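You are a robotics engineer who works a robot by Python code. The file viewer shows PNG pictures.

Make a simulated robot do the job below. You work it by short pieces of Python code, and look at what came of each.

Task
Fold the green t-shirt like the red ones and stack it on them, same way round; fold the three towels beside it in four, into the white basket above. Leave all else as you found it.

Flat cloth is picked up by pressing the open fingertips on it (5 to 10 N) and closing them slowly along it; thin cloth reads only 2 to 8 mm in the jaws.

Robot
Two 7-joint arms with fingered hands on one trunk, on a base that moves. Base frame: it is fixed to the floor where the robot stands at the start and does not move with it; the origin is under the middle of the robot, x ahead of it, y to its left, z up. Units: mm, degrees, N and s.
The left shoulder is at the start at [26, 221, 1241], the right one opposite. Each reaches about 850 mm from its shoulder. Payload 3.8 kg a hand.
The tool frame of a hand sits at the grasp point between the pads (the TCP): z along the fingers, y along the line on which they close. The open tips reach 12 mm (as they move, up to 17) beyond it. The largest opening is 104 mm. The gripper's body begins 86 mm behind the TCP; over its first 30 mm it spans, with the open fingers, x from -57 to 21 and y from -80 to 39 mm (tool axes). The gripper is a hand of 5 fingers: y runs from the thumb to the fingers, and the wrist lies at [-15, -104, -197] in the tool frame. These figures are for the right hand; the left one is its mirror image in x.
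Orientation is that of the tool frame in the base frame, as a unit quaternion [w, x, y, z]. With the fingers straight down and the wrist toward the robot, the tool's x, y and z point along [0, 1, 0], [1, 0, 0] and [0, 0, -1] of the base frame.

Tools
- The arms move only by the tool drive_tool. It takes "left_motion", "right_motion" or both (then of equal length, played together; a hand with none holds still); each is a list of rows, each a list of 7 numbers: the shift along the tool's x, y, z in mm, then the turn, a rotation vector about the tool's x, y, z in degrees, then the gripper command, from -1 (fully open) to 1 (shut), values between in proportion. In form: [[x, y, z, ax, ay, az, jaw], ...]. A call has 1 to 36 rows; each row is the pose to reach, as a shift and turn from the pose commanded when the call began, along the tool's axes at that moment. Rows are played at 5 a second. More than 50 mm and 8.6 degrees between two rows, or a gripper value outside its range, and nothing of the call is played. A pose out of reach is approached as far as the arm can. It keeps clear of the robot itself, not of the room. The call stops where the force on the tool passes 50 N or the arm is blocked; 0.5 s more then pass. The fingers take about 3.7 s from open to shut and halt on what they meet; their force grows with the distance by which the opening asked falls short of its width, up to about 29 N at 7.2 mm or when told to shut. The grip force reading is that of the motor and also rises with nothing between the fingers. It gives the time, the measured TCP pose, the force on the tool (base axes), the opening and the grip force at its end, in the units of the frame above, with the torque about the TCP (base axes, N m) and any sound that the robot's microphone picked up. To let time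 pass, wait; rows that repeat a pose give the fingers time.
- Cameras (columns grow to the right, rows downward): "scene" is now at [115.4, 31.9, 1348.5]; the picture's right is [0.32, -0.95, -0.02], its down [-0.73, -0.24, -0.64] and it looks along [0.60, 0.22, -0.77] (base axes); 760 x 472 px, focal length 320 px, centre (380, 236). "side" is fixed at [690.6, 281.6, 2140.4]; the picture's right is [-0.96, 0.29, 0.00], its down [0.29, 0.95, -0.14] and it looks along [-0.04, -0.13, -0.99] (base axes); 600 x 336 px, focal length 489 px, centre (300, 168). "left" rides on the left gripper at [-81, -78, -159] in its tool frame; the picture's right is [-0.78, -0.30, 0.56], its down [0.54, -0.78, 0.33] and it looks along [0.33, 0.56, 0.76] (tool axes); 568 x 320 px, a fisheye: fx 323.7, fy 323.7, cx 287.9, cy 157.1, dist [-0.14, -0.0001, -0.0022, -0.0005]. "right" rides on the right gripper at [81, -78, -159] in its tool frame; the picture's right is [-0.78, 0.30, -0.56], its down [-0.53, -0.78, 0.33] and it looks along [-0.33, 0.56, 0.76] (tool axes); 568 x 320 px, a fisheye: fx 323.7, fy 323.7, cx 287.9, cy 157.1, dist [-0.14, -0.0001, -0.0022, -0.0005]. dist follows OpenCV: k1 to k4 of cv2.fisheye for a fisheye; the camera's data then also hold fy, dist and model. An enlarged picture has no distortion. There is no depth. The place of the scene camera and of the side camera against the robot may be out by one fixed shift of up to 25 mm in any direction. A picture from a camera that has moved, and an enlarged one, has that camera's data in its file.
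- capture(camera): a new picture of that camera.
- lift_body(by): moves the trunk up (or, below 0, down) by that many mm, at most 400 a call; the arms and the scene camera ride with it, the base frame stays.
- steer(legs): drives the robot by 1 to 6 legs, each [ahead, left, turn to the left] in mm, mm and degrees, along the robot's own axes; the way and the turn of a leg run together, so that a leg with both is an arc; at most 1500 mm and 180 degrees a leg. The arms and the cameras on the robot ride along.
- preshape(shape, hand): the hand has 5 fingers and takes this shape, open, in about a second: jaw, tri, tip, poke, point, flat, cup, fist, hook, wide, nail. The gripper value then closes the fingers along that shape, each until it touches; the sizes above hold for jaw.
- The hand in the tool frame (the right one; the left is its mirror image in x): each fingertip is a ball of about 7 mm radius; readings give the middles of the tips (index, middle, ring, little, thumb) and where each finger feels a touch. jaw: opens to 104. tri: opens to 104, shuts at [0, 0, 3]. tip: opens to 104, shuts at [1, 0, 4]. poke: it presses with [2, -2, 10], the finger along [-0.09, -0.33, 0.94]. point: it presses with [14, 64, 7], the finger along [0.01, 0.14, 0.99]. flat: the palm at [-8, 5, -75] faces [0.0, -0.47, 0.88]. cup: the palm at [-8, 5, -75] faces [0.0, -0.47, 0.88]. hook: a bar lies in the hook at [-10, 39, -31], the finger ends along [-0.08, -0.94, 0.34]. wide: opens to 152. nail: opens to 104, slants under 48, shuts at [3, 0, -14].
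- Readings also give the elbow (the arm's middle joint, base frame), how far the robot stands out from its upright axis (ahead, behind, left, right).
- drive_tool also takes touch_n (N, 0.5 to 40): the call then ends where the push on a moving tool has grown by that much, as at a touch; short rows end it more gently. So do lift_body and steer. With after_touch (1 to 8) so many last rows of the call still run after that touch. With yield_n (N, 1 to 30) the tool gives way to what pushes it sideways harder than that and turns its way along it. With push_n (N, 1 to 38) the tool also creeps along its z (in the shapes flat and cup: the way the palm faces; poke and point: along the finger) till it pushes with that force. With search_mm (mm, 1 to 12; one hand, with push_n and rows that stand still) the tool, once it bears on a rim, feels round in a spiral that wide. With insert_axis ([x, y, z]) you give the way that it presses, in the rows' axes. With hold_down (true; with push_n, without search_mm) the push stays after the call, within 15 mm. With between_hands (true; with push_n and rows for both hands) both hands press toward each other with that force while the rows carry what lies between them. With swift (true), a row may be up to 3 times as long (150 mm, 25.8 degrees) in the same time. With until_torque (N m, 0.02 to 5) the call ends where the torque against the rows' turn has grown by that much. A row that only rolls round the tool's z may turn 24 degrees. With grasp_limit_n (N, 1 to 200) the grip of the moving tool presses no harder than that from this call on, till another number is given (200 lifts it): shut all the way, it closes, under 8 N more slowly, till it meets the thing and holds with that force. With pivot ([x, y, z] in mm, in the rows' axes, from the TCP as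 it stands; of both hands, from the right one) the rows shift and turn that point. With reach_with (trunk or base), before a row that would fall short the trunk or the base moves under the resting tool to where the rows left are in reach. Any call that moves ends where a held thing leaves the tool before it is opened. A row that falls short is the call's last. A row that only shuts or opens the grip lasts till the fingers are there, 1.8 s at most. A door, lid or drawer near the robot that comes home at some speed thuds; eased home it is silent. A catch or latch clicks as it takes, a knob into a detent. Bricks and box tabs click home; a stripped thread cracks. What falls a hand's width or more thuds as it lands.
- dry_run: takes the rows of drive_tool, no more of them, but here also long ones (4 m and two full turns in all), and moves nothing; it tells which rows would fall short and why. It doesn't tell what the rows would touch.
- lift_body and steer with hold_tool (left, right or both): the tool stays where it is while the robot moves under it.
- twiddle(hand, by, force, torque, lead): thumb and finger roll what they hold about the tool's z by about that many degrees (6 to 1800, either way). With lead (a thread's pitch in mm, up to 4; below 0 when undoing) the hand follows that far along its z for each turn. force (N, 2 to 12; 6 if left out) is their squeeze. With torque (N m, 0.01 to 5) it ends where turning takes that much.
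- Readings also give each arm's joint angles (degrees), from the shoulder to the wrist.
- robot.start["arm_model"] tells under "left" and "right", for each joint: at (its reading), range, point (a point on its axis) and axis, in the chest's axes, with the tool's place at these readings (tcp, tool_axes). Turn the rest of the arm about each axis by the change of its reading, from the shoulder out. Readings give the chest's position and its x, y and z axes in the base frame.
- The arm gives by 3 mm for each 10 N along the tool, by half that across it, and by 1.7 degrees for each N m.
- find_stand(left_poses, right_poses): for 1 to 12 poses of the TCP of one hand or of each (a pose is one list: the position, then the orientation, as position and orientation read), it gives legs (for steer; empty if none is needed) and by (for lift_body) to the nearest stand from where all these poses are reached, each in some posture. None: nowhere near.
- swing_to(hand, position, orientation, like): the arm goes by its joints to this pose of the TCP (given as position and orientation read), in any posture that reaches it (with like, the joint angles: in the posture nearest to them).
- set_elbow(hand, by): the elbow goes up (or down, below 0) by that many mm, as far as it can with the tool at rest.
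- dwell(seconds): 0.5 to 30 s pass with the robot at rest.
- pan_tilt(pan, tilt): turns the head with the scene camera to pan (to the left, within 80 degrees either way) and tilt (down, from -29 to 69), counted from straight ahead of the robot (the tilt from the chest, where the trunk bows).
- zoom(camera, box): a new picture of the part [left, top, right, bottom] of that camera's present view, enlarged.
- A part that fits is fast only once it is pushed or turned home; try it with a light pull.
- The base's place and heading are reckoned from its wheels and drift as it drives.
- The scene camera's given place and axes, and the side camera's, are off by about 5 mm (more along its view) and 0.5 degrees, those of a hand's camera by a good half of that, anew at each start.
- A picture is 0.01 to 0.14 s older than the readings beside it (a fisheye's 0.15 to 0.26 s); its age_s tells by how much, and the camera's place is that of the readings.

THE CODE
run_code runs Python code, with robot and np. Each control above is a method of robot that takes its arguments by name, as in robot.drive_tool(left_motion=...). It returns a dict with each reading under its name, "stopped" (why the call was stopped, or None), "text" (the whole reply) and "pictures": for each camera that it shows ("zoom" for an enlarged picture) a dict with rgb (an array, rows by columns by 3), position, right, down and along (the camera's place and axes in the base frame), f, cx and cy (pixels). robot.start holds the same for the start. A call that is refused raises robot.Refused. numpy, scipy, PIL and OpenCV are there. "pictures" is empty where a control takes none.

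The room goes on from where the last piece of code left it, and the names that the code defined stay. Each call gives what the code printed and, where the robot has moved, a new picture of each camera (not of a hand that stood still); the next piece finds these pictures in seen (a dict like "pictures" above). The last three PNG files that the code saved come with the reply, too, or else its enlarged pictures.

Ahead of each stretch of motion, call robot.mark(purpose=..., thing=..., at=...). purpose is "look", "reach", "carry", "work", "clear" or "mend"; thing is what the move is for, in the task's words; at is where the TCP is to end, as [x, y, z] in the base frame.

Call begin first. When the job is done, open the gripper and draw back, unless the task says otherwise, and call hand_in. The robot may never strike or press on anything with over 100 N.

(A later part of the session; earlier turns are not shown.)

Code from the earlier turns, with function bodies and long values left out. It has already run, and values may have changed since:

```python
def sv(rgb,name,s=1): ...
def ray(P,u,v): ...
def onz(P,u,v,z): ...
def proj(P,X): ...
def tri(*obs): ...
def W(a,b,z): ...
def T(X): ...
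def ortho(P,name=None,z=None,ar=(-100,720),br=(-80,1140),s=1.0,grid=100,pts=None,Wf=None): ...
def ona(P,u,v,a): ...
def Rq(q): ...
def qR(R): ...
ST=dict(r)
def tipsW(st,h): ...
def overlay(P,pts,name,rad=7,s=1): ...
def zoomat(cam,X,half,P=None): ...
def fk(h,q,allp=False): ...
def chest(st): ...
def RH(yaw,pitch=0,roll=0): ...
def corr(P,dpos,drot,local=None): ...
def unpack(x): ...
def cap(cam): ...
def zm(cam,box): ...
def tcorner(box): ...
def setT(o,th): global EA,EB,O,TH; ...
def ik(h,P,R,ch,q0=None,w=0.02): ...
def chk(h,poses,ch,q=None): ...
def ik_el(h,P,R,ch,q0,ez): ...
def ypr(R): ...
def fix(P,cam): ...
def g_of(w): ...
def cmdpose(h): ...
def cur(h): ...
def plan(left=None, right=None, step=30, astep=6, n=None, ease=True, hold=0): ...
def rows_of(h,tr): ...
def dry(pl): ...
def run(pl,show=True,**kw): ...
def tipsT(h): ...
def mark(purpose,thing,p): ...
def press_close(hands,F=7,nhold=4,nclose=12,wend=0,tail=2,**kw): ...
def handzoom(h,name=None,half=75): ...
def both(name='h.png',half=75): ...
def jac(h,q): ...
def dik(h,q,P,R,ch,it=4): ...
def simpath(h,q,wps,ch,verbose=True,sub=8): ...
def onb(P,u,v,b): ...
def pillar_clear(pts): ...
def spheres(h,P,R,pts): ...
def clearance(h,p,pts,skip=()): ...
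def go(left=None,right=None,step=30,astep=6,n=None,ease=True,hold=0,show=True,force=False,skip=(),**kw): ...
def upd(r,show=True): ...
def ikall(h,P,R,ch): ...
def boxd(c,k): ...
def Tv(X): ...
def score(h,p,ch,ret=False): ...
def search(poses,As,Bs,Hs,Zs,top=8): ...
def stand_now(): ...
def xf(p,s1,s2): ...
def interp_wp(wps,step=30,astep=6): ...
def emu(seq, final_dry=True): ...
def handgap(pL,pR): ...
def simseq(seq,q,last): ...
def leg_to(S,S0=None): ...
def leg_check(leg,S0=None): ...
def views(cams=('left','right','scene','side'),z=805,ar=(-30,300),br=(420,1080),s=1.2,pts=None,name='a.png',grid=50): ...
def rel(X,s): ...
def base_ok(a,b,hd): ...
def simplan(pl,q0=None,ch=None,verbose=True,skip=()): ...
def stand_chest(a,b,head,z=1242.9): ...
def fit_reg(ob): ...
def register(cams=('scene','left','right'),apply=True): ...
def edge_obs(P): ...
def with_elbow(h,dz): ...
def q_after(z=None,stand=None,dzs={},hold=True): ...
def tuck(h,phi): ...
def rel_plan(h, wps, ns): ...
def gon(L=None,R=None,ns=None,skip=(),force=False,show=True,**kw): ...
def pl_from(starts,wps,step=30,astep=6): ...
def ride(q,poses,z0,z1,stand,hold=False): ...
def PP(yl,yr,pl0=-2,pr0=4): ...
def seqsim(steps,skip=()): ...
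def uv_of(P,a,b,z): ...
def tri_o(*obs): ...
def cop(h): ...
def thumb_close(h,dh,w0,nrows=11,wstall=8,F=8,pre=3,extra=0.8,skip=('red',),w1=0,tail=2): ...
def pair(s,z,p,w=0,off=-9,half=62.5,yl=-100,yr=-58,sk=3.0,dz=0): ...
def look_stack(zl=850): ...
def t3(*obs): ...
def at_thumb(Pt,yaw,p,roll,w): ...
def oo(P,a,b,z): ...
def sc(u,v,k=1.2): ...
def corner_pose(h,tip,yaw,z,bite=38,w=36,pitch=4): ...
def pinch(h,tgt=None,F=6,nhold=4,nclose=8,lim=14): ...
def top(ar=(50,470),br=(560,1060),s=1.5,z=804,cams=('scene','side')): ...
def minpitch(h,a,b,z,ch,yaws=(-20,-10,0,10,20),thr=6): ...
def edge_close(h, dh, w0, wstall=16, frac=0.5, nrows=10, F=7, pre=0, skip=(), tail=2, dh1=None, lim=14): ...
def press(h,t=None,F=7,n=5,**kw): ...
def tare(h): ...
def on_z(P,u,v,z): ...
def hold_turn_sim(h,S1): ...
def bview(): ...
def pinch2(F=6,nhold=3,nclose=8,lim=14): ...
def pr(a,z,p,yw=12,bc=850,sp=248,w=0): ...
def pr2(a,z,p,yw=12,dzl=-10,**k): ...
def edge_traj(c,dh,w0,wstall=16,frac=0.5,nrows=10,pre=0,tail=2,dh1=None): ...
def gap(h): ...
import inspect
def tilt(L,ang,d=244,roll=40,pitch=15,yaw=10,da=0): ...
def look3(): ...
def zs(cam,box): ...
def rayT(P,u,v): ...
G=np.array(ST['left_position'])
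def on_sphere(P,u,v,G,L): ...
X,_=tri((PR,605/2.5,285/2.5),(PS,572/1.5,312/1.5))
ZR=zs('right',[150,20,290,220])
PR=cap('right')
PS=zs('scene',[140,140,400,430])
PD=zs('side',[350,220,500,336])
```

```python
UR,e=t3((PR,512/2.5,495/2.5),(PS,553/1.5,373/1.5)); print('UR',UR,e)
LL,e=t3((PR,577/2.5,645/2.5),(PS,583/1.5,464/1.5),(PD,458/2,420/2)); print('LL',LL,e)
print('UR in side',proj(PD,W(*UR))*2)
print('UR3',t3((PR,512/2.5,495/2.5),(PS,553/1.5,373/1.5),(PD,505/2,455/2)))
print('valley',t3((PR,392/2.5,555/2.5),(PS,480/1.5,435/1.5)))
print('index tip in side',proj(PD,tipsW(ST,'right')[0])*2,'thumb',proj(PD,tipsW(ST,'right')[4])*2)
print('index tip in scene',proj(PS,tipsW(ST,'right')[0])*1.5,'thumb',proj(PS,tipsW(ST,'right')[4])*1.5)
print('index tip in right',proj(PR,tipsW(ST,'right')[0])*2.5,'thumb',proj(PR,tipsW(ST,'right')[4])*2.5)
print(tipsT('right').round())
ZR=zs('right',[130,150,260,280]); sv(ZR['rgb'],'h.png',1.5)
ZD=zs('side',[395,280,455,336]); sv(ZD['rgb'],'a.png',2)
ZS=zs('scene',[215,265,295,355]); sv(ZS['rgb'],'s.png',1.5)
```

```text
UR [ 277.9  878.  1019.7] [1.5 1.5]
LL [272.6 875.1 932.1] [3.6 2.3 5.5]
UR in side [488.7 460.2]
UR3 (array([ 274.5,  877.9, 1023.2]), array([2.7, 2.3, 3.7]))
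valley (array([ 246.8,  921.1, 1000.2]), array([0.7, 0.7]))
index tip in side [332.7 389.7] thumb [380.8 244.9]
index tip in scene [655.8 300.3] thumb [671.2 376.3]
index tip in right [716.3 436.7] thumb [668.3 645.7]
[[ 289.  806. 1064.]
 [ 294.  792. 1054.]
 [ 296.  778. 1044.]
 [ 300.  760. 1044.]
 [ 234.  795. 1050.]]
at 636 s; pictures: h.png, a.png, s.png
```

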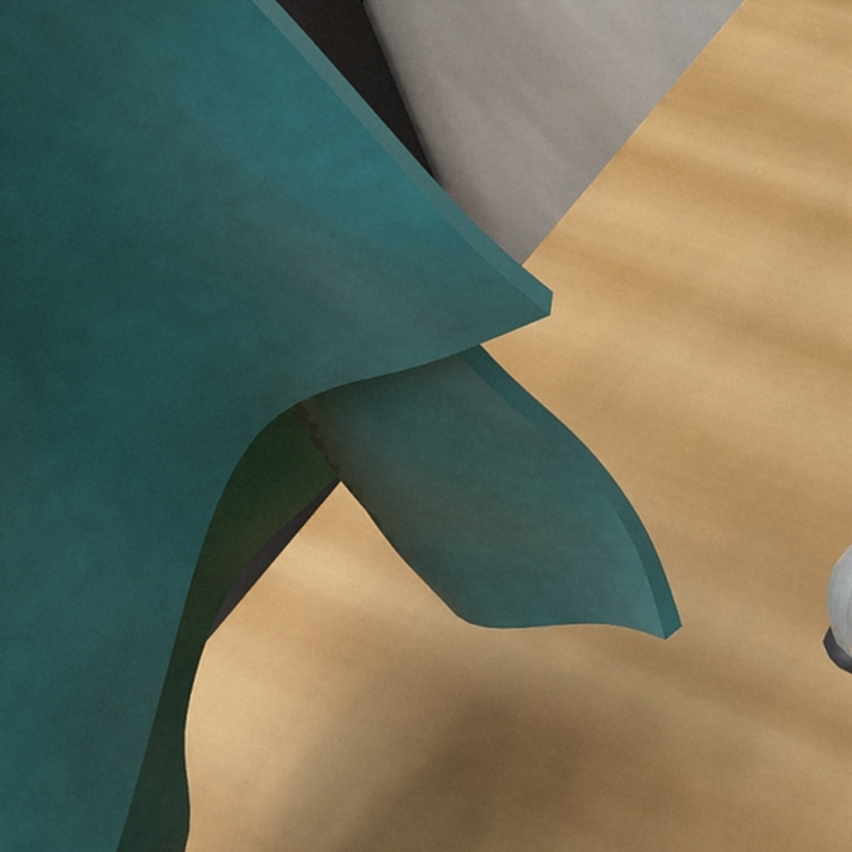

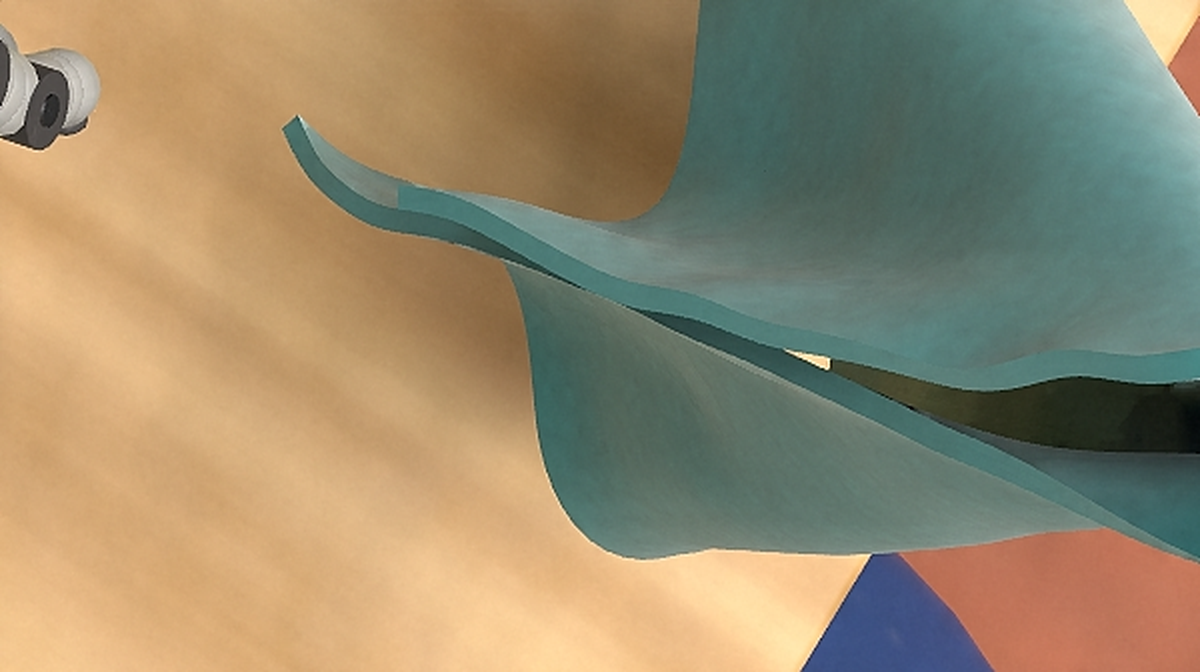

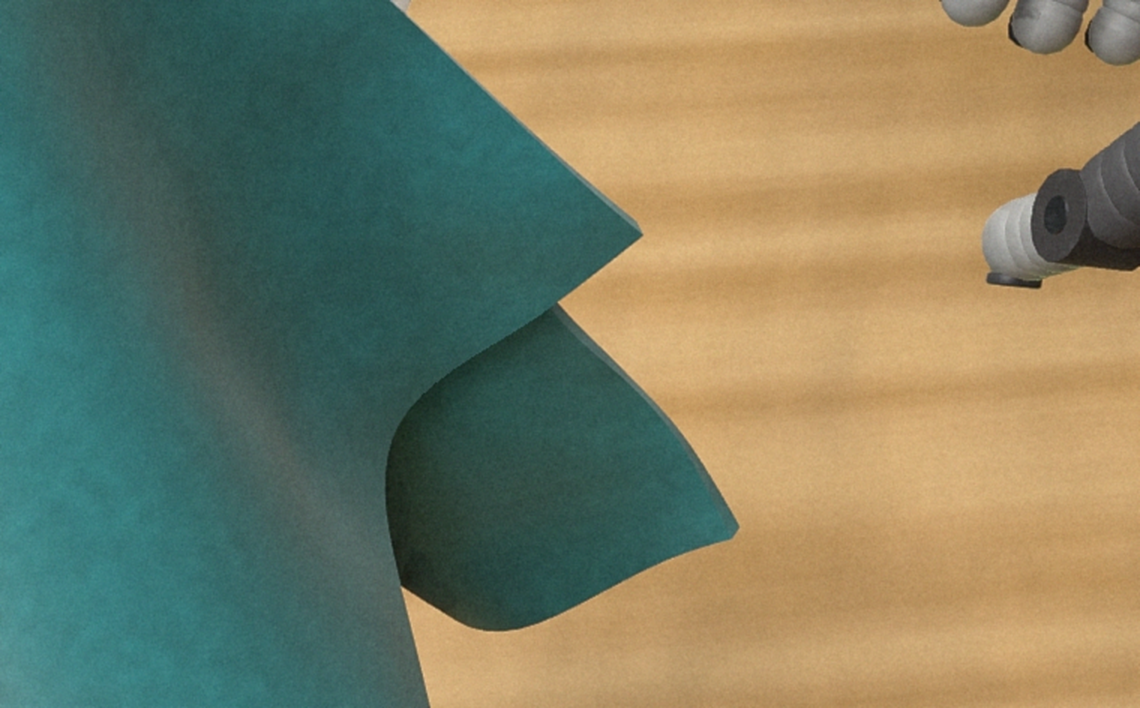

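```python
def line3(*obs):
    N=[]
    for P,p,q in obs:
        o,d1=ray(P,*p); _,d2=ray(P,*q); n=np.cross(d1,d2); N.append(n/np.linalg.norm(n))
    N=np.array(N); u,s,vt=np.linalg.svd(N); d=vt[-1]
    return np.round(T(W(0,0,0)+d*100)/100-T(W(0,0,0))/100,3),np.round(s,2)
URz=t3((ZR,551/1.5,303/1.5),(ZS,641/1.5,233/1.5)); print(URz, t3((ZR,551/1.5,303/1.5),(ZS,641/1.5,233/1.5),(ZD,398/2,196/2)))
e1=line3((ZR,(552/1.5,298/1.5),(350/1.5,90/1.5)),(ZS,(641/1.5,233/1.5),(430/1.5,35/1.5)),(ZD,(398/2,196/2),(600/2,280/2))); print('top edge',e1)
e2=line3((ZR,(550/1.5,314/1.5),(400/1.5,372/1.5)),(ZS,(641/1.5,235/1.5),(500/1.5,340/1.5)),(ZD,(398/2,185/2),(560/2,208/2))); print('low edge',e2)
e3=line3((ZR,(480/1.5,345/1.5),(580/1.5,440/1.5)),(ZS,(556/1.5,302/1.5),(650/1.5,395/1.5))); print('LL edge',e3)
print('LL edge pts',t3((ZR,480/1.5,345/1.5),(ZS,556/1.5,302/1.5)))
```

```text
(array([ 272.3,  875.2, 1020.6]), array([1.2, 1.2])) (array([ 270.5,  875.5, 1022.4]), array([1.7, 1.9, 2.7]))
top edge (array([ 0.1, -0.4, -0.9]), array([1.6, 0.7, 0. ]))
low edge (array([ 0.4, -0.8,  0.4]), array([1.6, 0.6, 0. ]))
LL edge (array([-0.2,  0.3,  1. ]), array([1.4, 0.3]))
LL edge pts (array([ 272.2,  895.3, 1002.3]), array([0.4, 0.4]))
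at 636 s; pictures: none, as the robot has not moved
```

```python
U=np.array([272,875.3,1021.]); e1=np.array([-.1,.41,.9]); e1/=np.linalg.norm(e1); e2=np.array([-.4,.81,-.42]); e2/=np.linalg.norm(e2)
nn=-np.cross(e1,e2); nn/=np.linalg.norm(nn); print(nn)
yw,pt,ro=23,5,48
Rr=RH(yw,pt,ro); Tv_=lambda v: T(W(0,0,0)+v)-T(W(0,0,0))
zt=Tv_(Rr[:,2]*100)/100; print(zt)
pad=U+11.5*e2+17*e1-3*nn; tcp=pad-3*zt; print(tcp)
mark('reach','teal towel',tuple(tcp))
r=go(None,[tuple(tcp-35*zt)+(yw-1,pt+3,ro-1,40),tuple(tcp)+(yw,pt,ro,34)],step=16,astep=4,hold=1)
ZR=handzoom('right',half=70); sv(ZR['rgb'],'h.png',1.5)
ZD=zs('side',[385,275,455,336]); sv(ZD['rgb'],'a.png',2)
ZS=zs('scene',[215,255,305,355]); sv(ZS['rgb'],'s.png',1.5)
```

```text
[ 0.9  0.4 -0.1]
[-0.2  0.7 -0.7]
[ 263.6  888.3 1033.8]
sim r err 0 limit margin 29(j4) end q [ 35  11 -34  95  48 -58  39] elb [ -21  501 1031] {'pillar': (55, 'upper')}
dry: 9 rows; every row is in reach
t 638.1 stopped: None
  l T [ 237.9  962.1 1249.6] ypr [-68.1  25.4  -0.2] F [-0.3  0.3 -0.4] w 5.9 g 14.3 q [ 57  35 -10  92  96 -93 -33] elb [ -43 1149 1146]
  r T [ 262.5  888.4 1033.4] ypr [23.4  5.2 47.8] F [ 0.2 -0.3  0.2] w 34.3 g 0.0 q [ 35  11 -34  96  48 -58  39] elb [ -22  501 1030]
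at 638 s; pictures: scene, right, side, h.png, a.png, s.png
```

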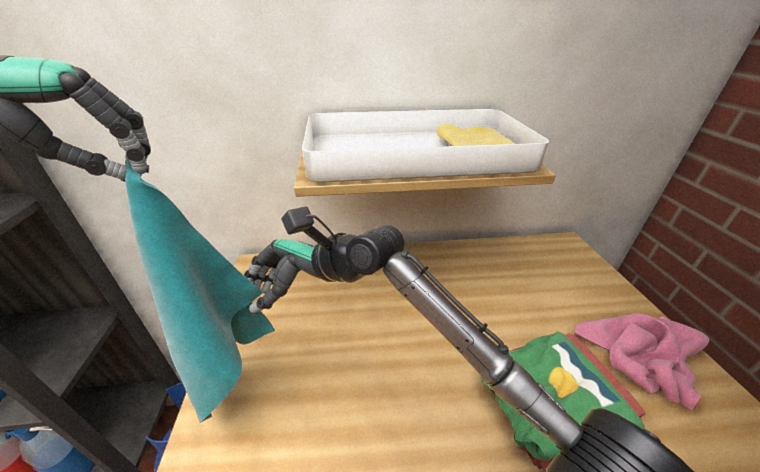

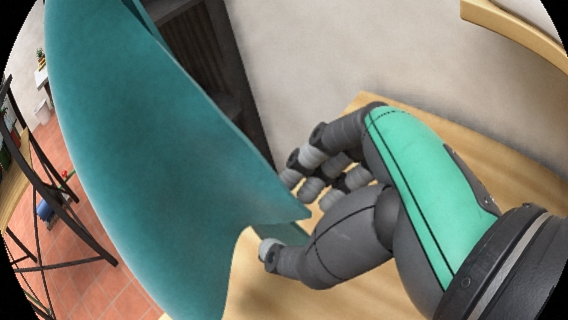

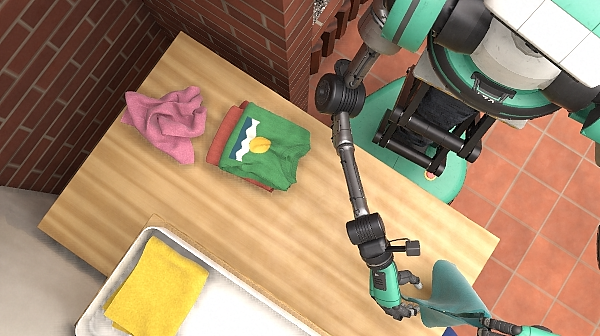

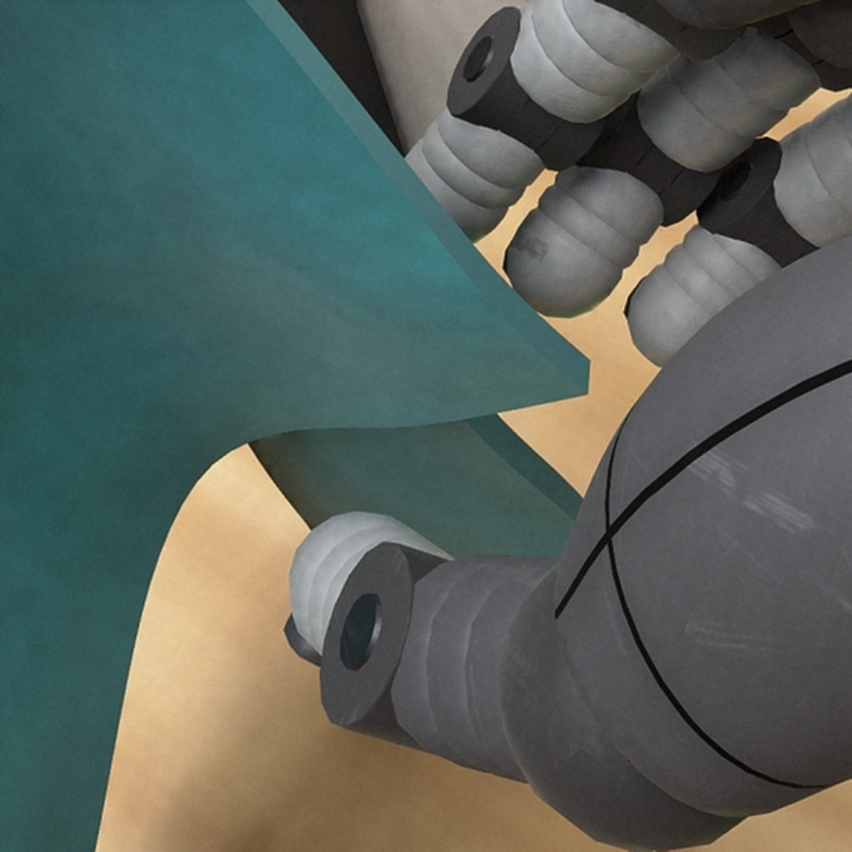

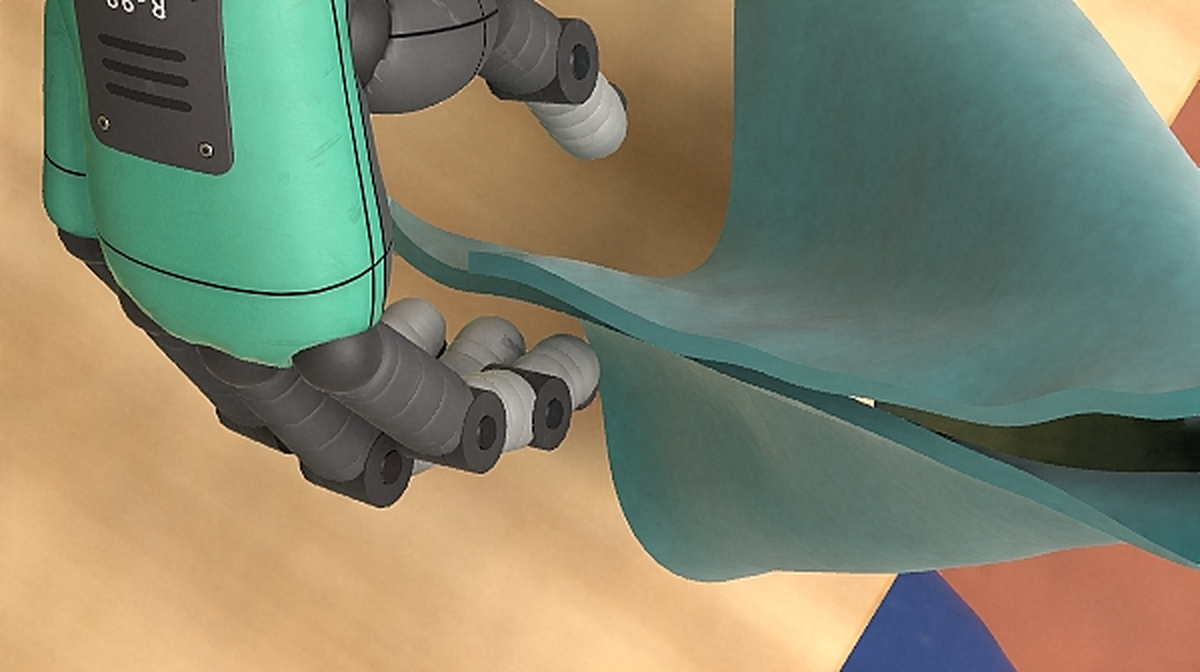

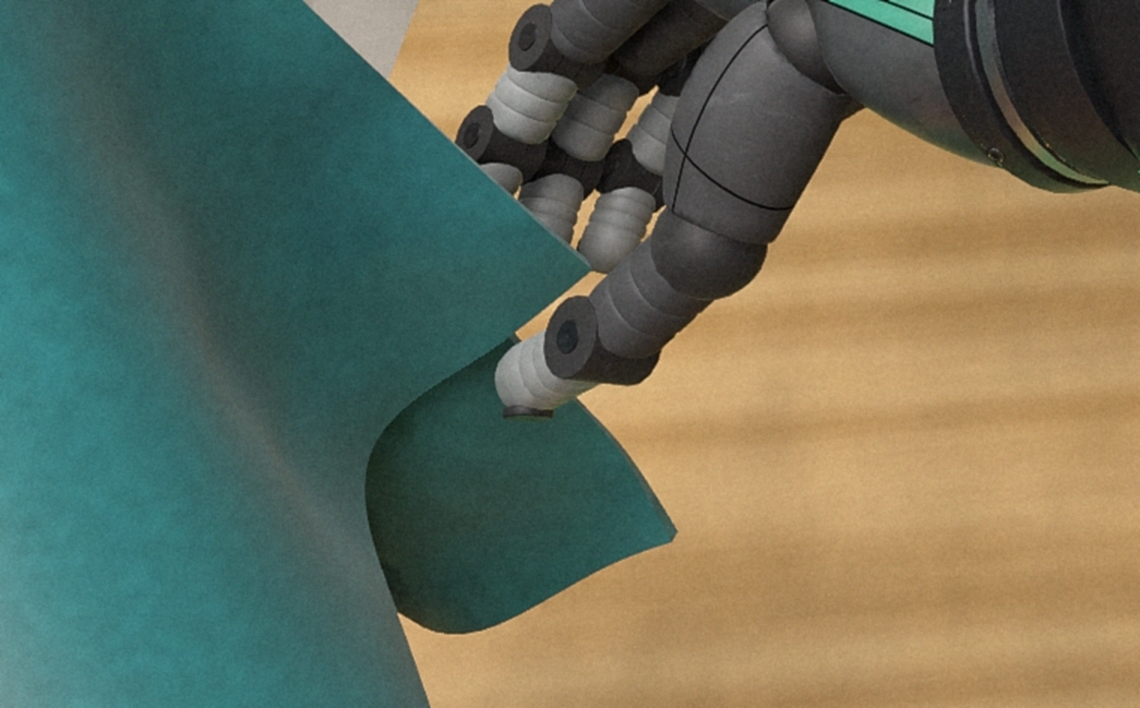

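```python
def intool(h,X):
    return np.round(Rq(ST[h+'_orientation']).T@(X-np.array(ST[h+'_position'])),1)
X,e=tri((ZR,589/1.5,376/1.5),(ZS,591/1.5,268/1.5),(ZD,469/2,262/2)); print(T(X),e,intool('right',X))
X,e=tri((ZR,589/1.5,376/1.5),(ZS,591/1.5,268/1.5)); print(T(X),e,intool('right',X))
X,e=tri((ZR,497/1.5,414/1.5),(ZS,514/1.5,337/1.5)); print('LL edge',T(X),e,intool('right',X))
X,e=tri((ZR,350/1.5,565/1.5),(ZS,527/1.5,378/1.5),(ZD,597/2,128/2)); print('thumb',T(X),e,intool('right',X))
print(ST['right_fingertips'])
```

```text
[ 274.6  878.5 1022.2] [0.8 2.4 2.3] [-17.6   7.4  -2.1]
[ 275.5  877.8 1021.1] [1.4 1.4] [-19.1   8.   -2.1]
LL edge [ 274.2  896.5 1001.3] [0.9 0.9] [-21.9  11.7  24.8]
thumb [ 239.1  884.8 1026.8] [2.  2.6 2.7] [ -0.9 -23.6   6.9]
[[5.8, 24.4, 3.9], [-10.0, 24.2, 3.6], [-28.0, 24.3, 1.0], [-42.6, 26.0, -11.6], [-0.5, -24.2, 2.8]]
at 638 s; pictures: none, as the robot has not moved
```

```python
mark('reach','teal towel',tuple(tcp))
c=cur('right'); Rr=RH(*c[3:6]); d=Tv_(Rr@np.array([0,300,100.]))/100
tr=[]
for i,w in enumerate((27,20,13,6,0,0,0)):
    p=c.copy(); p[:3]+=d*min(1,(i+1)/3); p[6]=w; tr.append(p)
r=run({'right':np.array(tr)},grasp_limit_n=14); print(gap('right'))
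ZR=handzoom('right',half=70); sv(ZR['rgb'],'h.png',1.2)
ZD=zs('side',[385,275,455,336]); sv(ZD['rgb'],'a.png',2)
```

```text
t 640.8 stopped: None
  l T [ 237.9  962.1 1249.6] ypr [-68.1  25.4  -0.2] F [-0.4  0.2 -0.2] w 5.9 g 13.8 q [ 57  35 -10  92  96 -93 -33] elb [ -43 1149 1146]
  r T [ 265.8  889.3 1032.9] ypr [23.4  5.3 47.7] F [-0.3 -0.2  0.1] w 0.0 g 14.1 q [ 35  11 -34  94  48 -58  38] elb [ -20  503 1031]
[3.3 4.6]
at 642 s; pictures: scene, right, side, h.png, a.png
```

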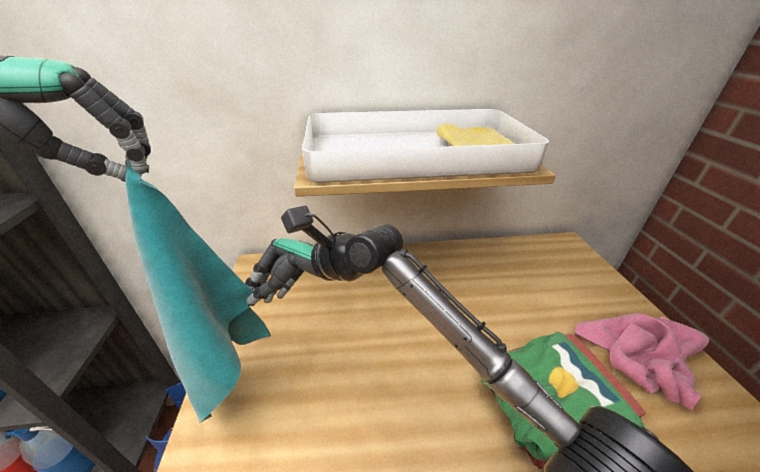

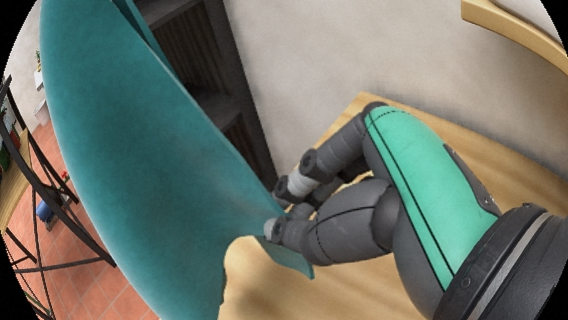

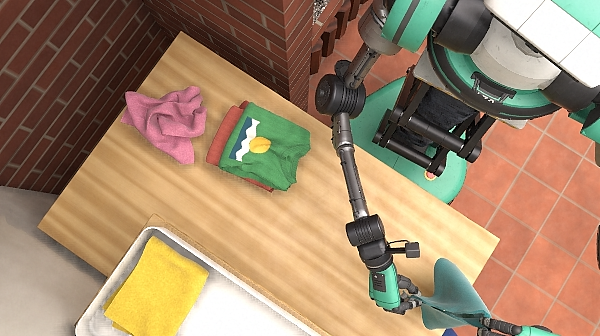

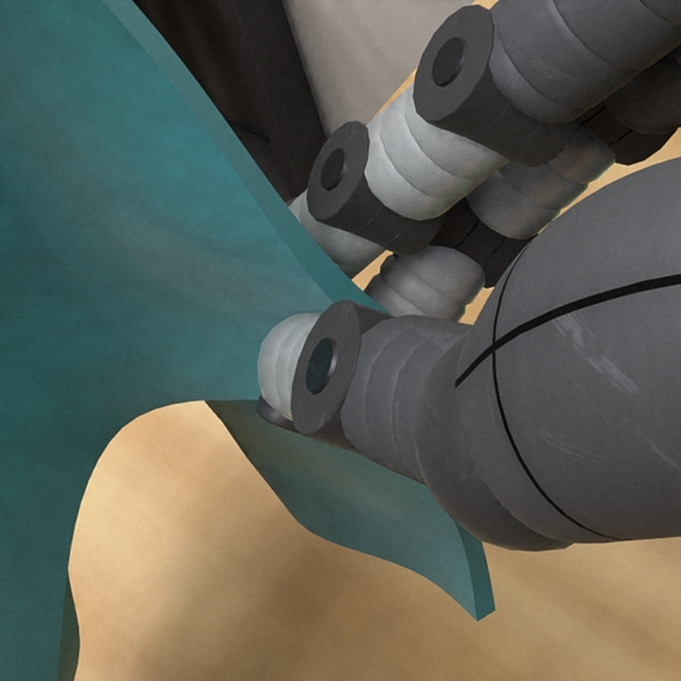

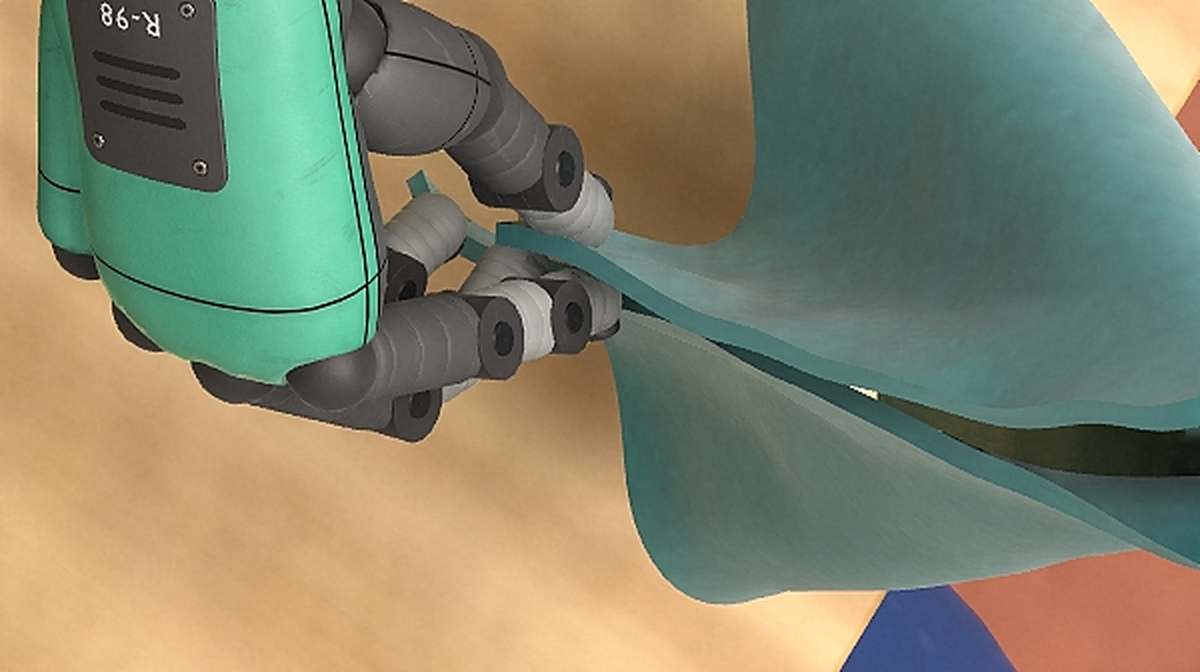

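```python
mark('work','teal towel',(292,744,1215))
La=(252,970,1244,-52,25,0,0); Lb=(275,980,1228,-28,25,0,0); Lc=(292,986,1215,-12,25,0,0)
Ra=tilt(La,48,d=234,roll=34,pitch=10,yaw=20,da=14); Rb=tilt(Lb,22,d=238,roll=15,pitch=18,yaw=15,da=4); Rc=(292,744,1215,12,25,0,0)
r=go([La,Lb,Lc],[Ra,Rb,Rc],step=20,astep=4.5,hold=2)
print(gap('right'),gap('left'))
sv(zs('scene',[60,100,460,440])['rgb'],'s.png',1.3); both()
```

```text
sim l err 0 limit margin 22(j6) end q [ 47  41 -17 116  45 -78  19] elb [ -78 1166 1121] {}
sim r err 0 limit margin 20(j6) end q [ 60  23 -41 117  19 -95  43] elb [  52  454 1133] {'pillar': (57, 'upper')}
dry: 17 rows; every row is in reach
t 645.3 stopped: None
  l T [ 291.7  986.5 1215.2] ypr [-12.2  25.1   0.1] F [-0.4  0.2 -0.3] w 5.7 g 14.0 q [ 47  41 -17 116  45 -78  19] elb [ -79 1166 1121]
  r T [ 293.   744.9 1214.6] ypr [12.3 24.6  0. ] F [-0.2 -0.1 -0.4] w 0.0 g 14.2 q [ 60  22 -40 117  19 -94  43] elb [  53  454 1134]
[2.  3.8] [2.6 5.8]
at 647 s; pictures: scene, right, left, side, s.png, h.png
```

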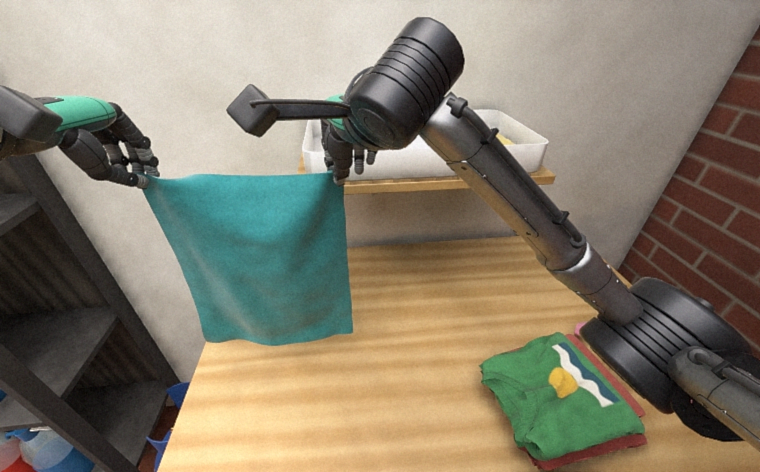

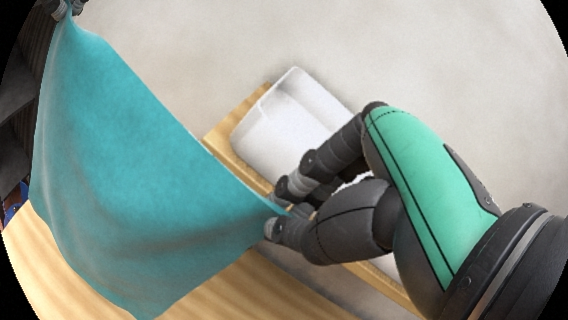

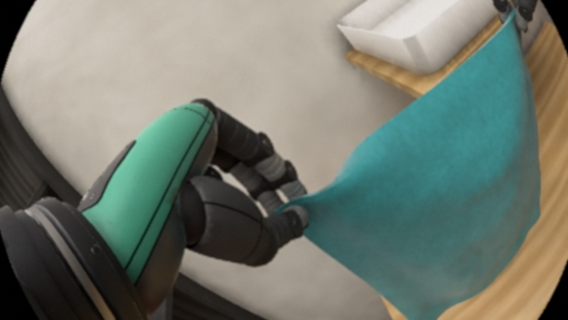

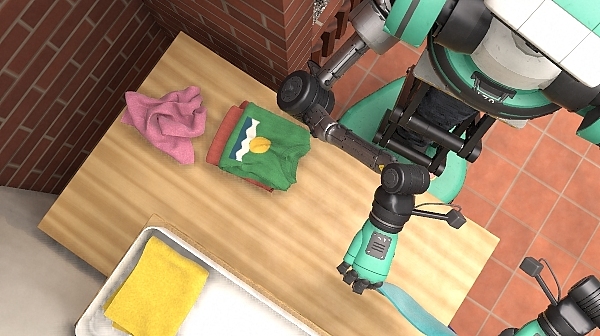

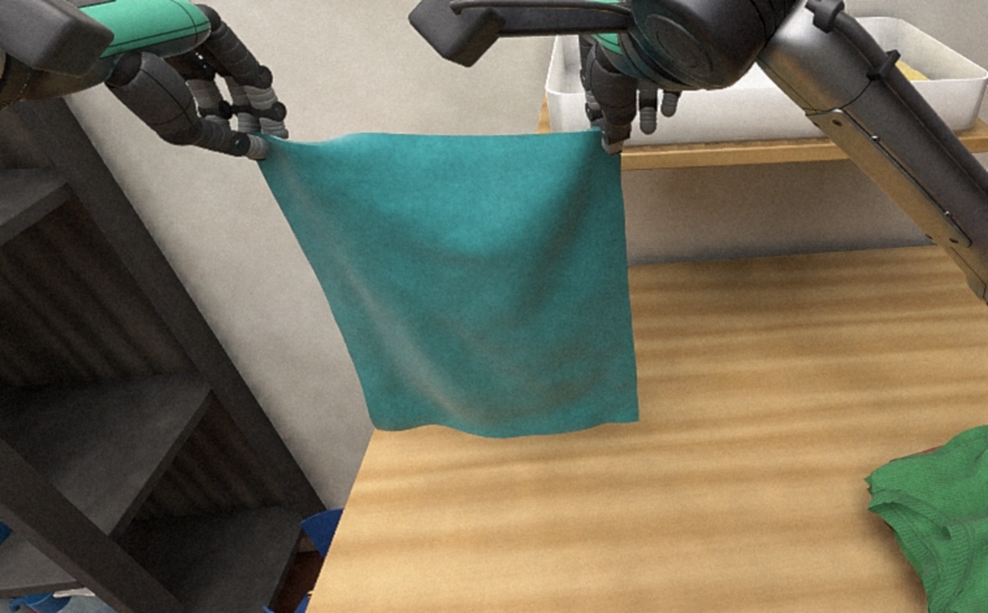

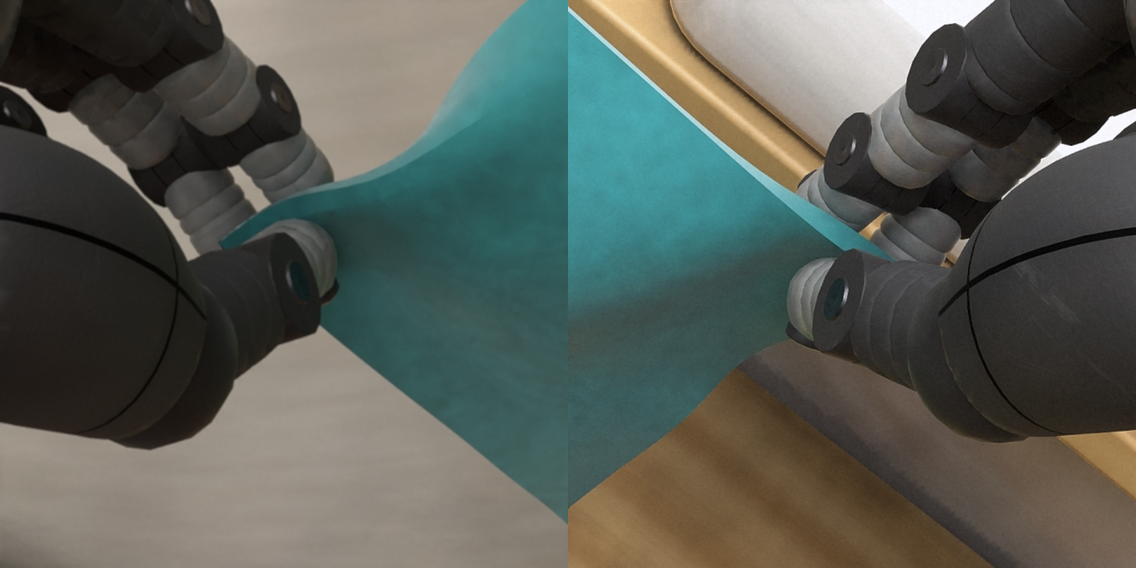

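```python
PS=zs('scene',[170,290,390,380]); PL=cap('left'); PR=cap('right'); PD=zs('side',[360,255,470,336])
sv(PS['rgb'],'s.png',1.5); sv(np.vstack([PL['rgb'],PR['rgb']]),'h.png',2); sv(PD['rgb'],'a.png',1.5)
```

```text
at 649 s; pictures: s.png, h.png, a.png
```

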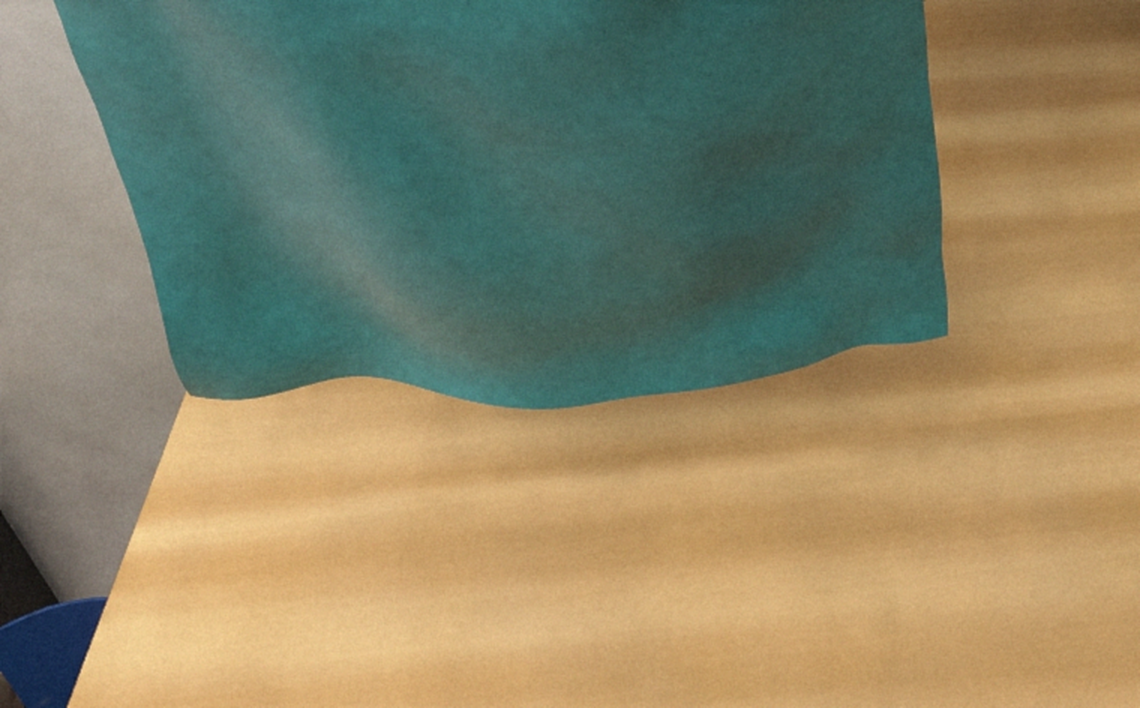

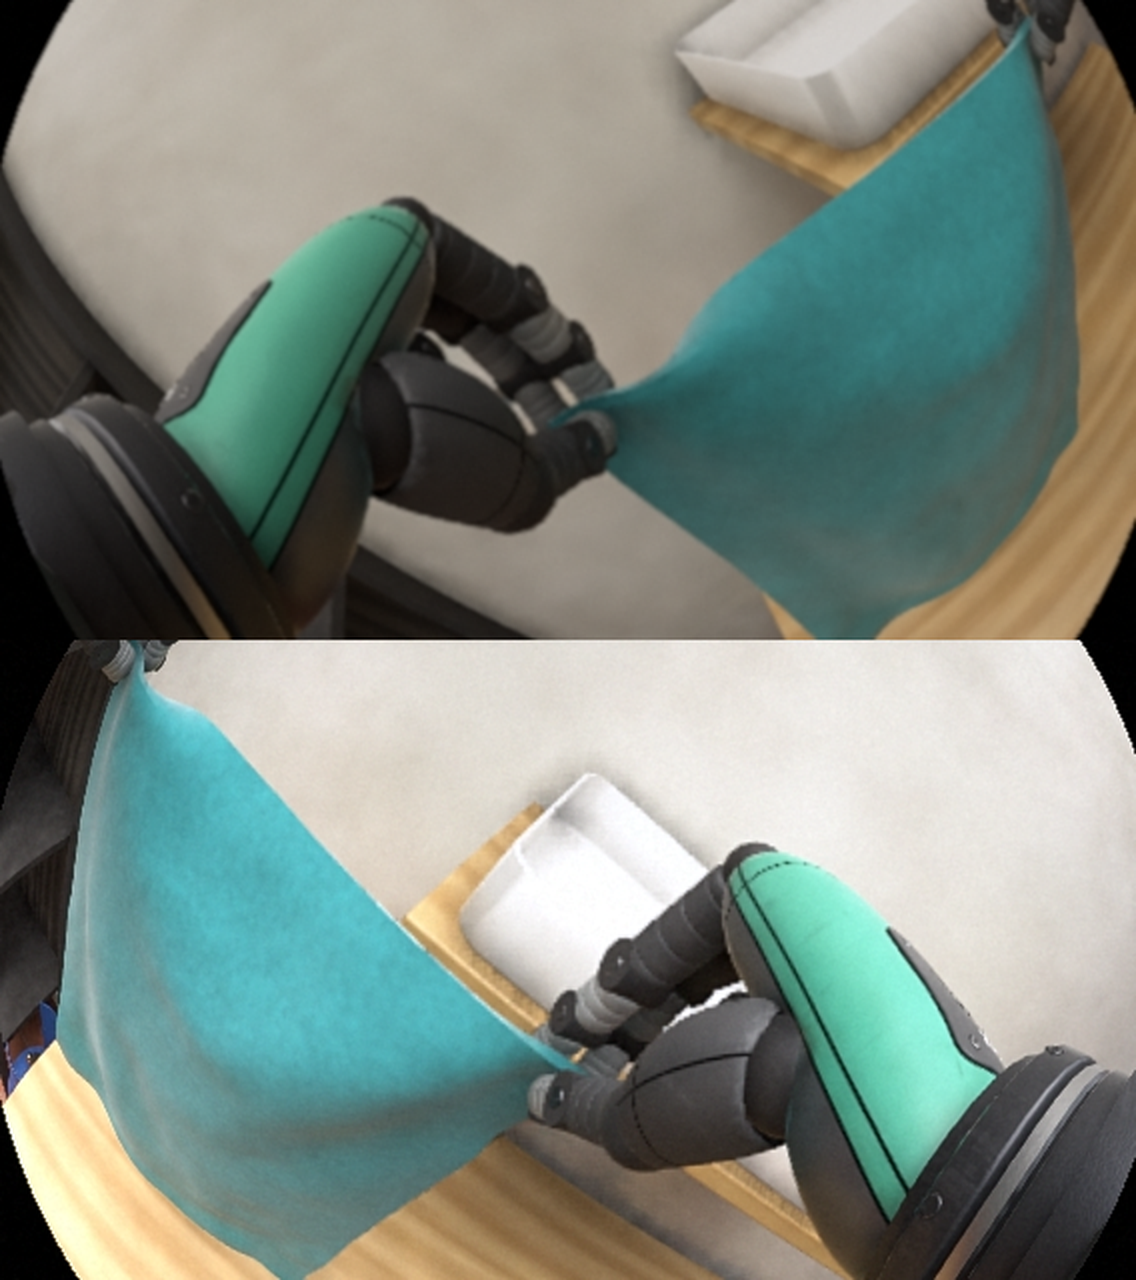

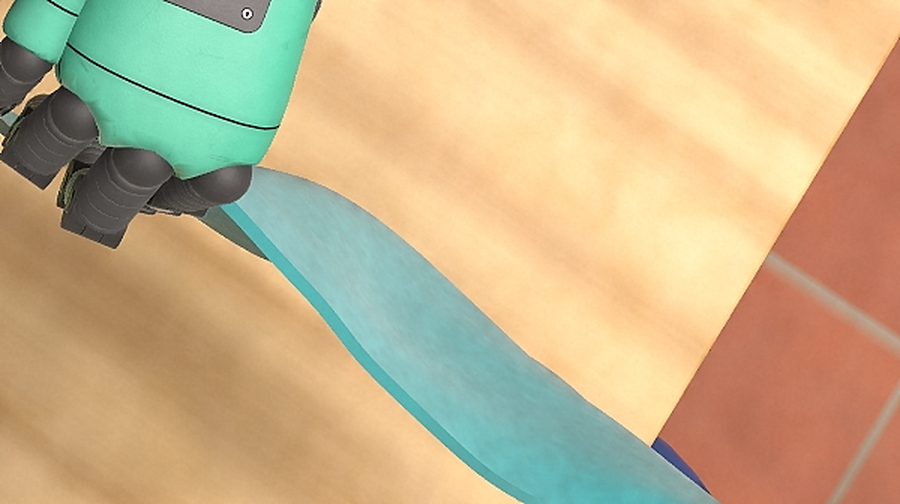

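```python
print('BR',t3((PS,947/1.5,335/1.5),(PL,1077/2,430/2)))
print('BL',t3((PS,188/1.5,393/1.5),(PR,57/2,(1040-640)/2)))
for nm,(u,v) in dict(BL=(188,393),w1=(360,377),mid=(540,409),m2=(700,388),w2=(860,346),BR=(947,335)).items():
    print(nm,[np.round(T(onz(PS,u/1.5,v/1.5,z))) for z in (875,885)])
```

```text
BR (array([312. , 739.1, 857.6]), array([0.7, 0.7]))
BL (array([ 301.4, 1013.5,  880.8]), array([1.3, 1.3]))
BL [array([ 306., 1015.,  875.]), array([ 298., 1010.,  885.])]
w1 [array([306., 955., 875.]), array([298., 950., 885.])]
mid [array([284., 887., 875.]), array([276., 884., 885.])]
m2 [array([286., 830., 875.]), array([278., 828., 885.])]
w2 [array([298., 771., 875.]), array([290., 771., 885.])]
BR [array([299., 739., 875.]), array([291., 739., 885.])]
at 649 s; pictures: none, as the robot has not moved
```

```python
def pz(a,z,p,yw=12,dz=6,bl=984,br=741,w=0): return (a,bl,z-dz/2,-yw,p,0,w),(a,br,z+dz/2,yw,p,0,w)
mark('work','teal towel',(235,741,1078))
W_=[pz(325,1208,25),pz(350,1192,25),pz(354,1176,25),pz(346,1160,24),pz(326,1144,23),pz(286,1126,20),pz(238,1080,13)]
r=gon([w[0] for w in W_],[w[1] for w in W_],[3,3,2,2,1,2,4])
sv(zs('scene',[100,180,420,420])['rgb'],'s.png',1.3)
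top(ar=(150,470),br=(640,1080),s=2)
```

```text
sim l err 0 limit margin 20(j4) end q [ 28  47 -18 124  42 -75  22] elb [-146 1183 1087] {}
sim r err 0 limit margin 19(j6) end q [ 45  27 -46 124  17 -95  48] elb [   7  431 1079] {'pillar': (54, 'upper'), 'basket': (41, 'hand0')}
dry: 17 rows; every row is in reach
t 653.0 stopped: None
  l T [ 237.8  983.5 1077. ] ypr [-12.1  12.9  -0.1] F [-0.6 -0.2 -0.2] w 5.4 g 13.8 q [ 28  47 -18 124  43 -75  22] elb [-146 1183 1087]
  r T [ 238.   740.4 1083.2] ypr [11.7 12.9 -0.1] F [-0.3 -0.2 -0.3] w 0.0 g 13.9 q [ 45  27 -45 124  16 -95  48] elb [   7  431 1078]
at 654 s; pictures: scene, right, left, side, s.png, a.png
```

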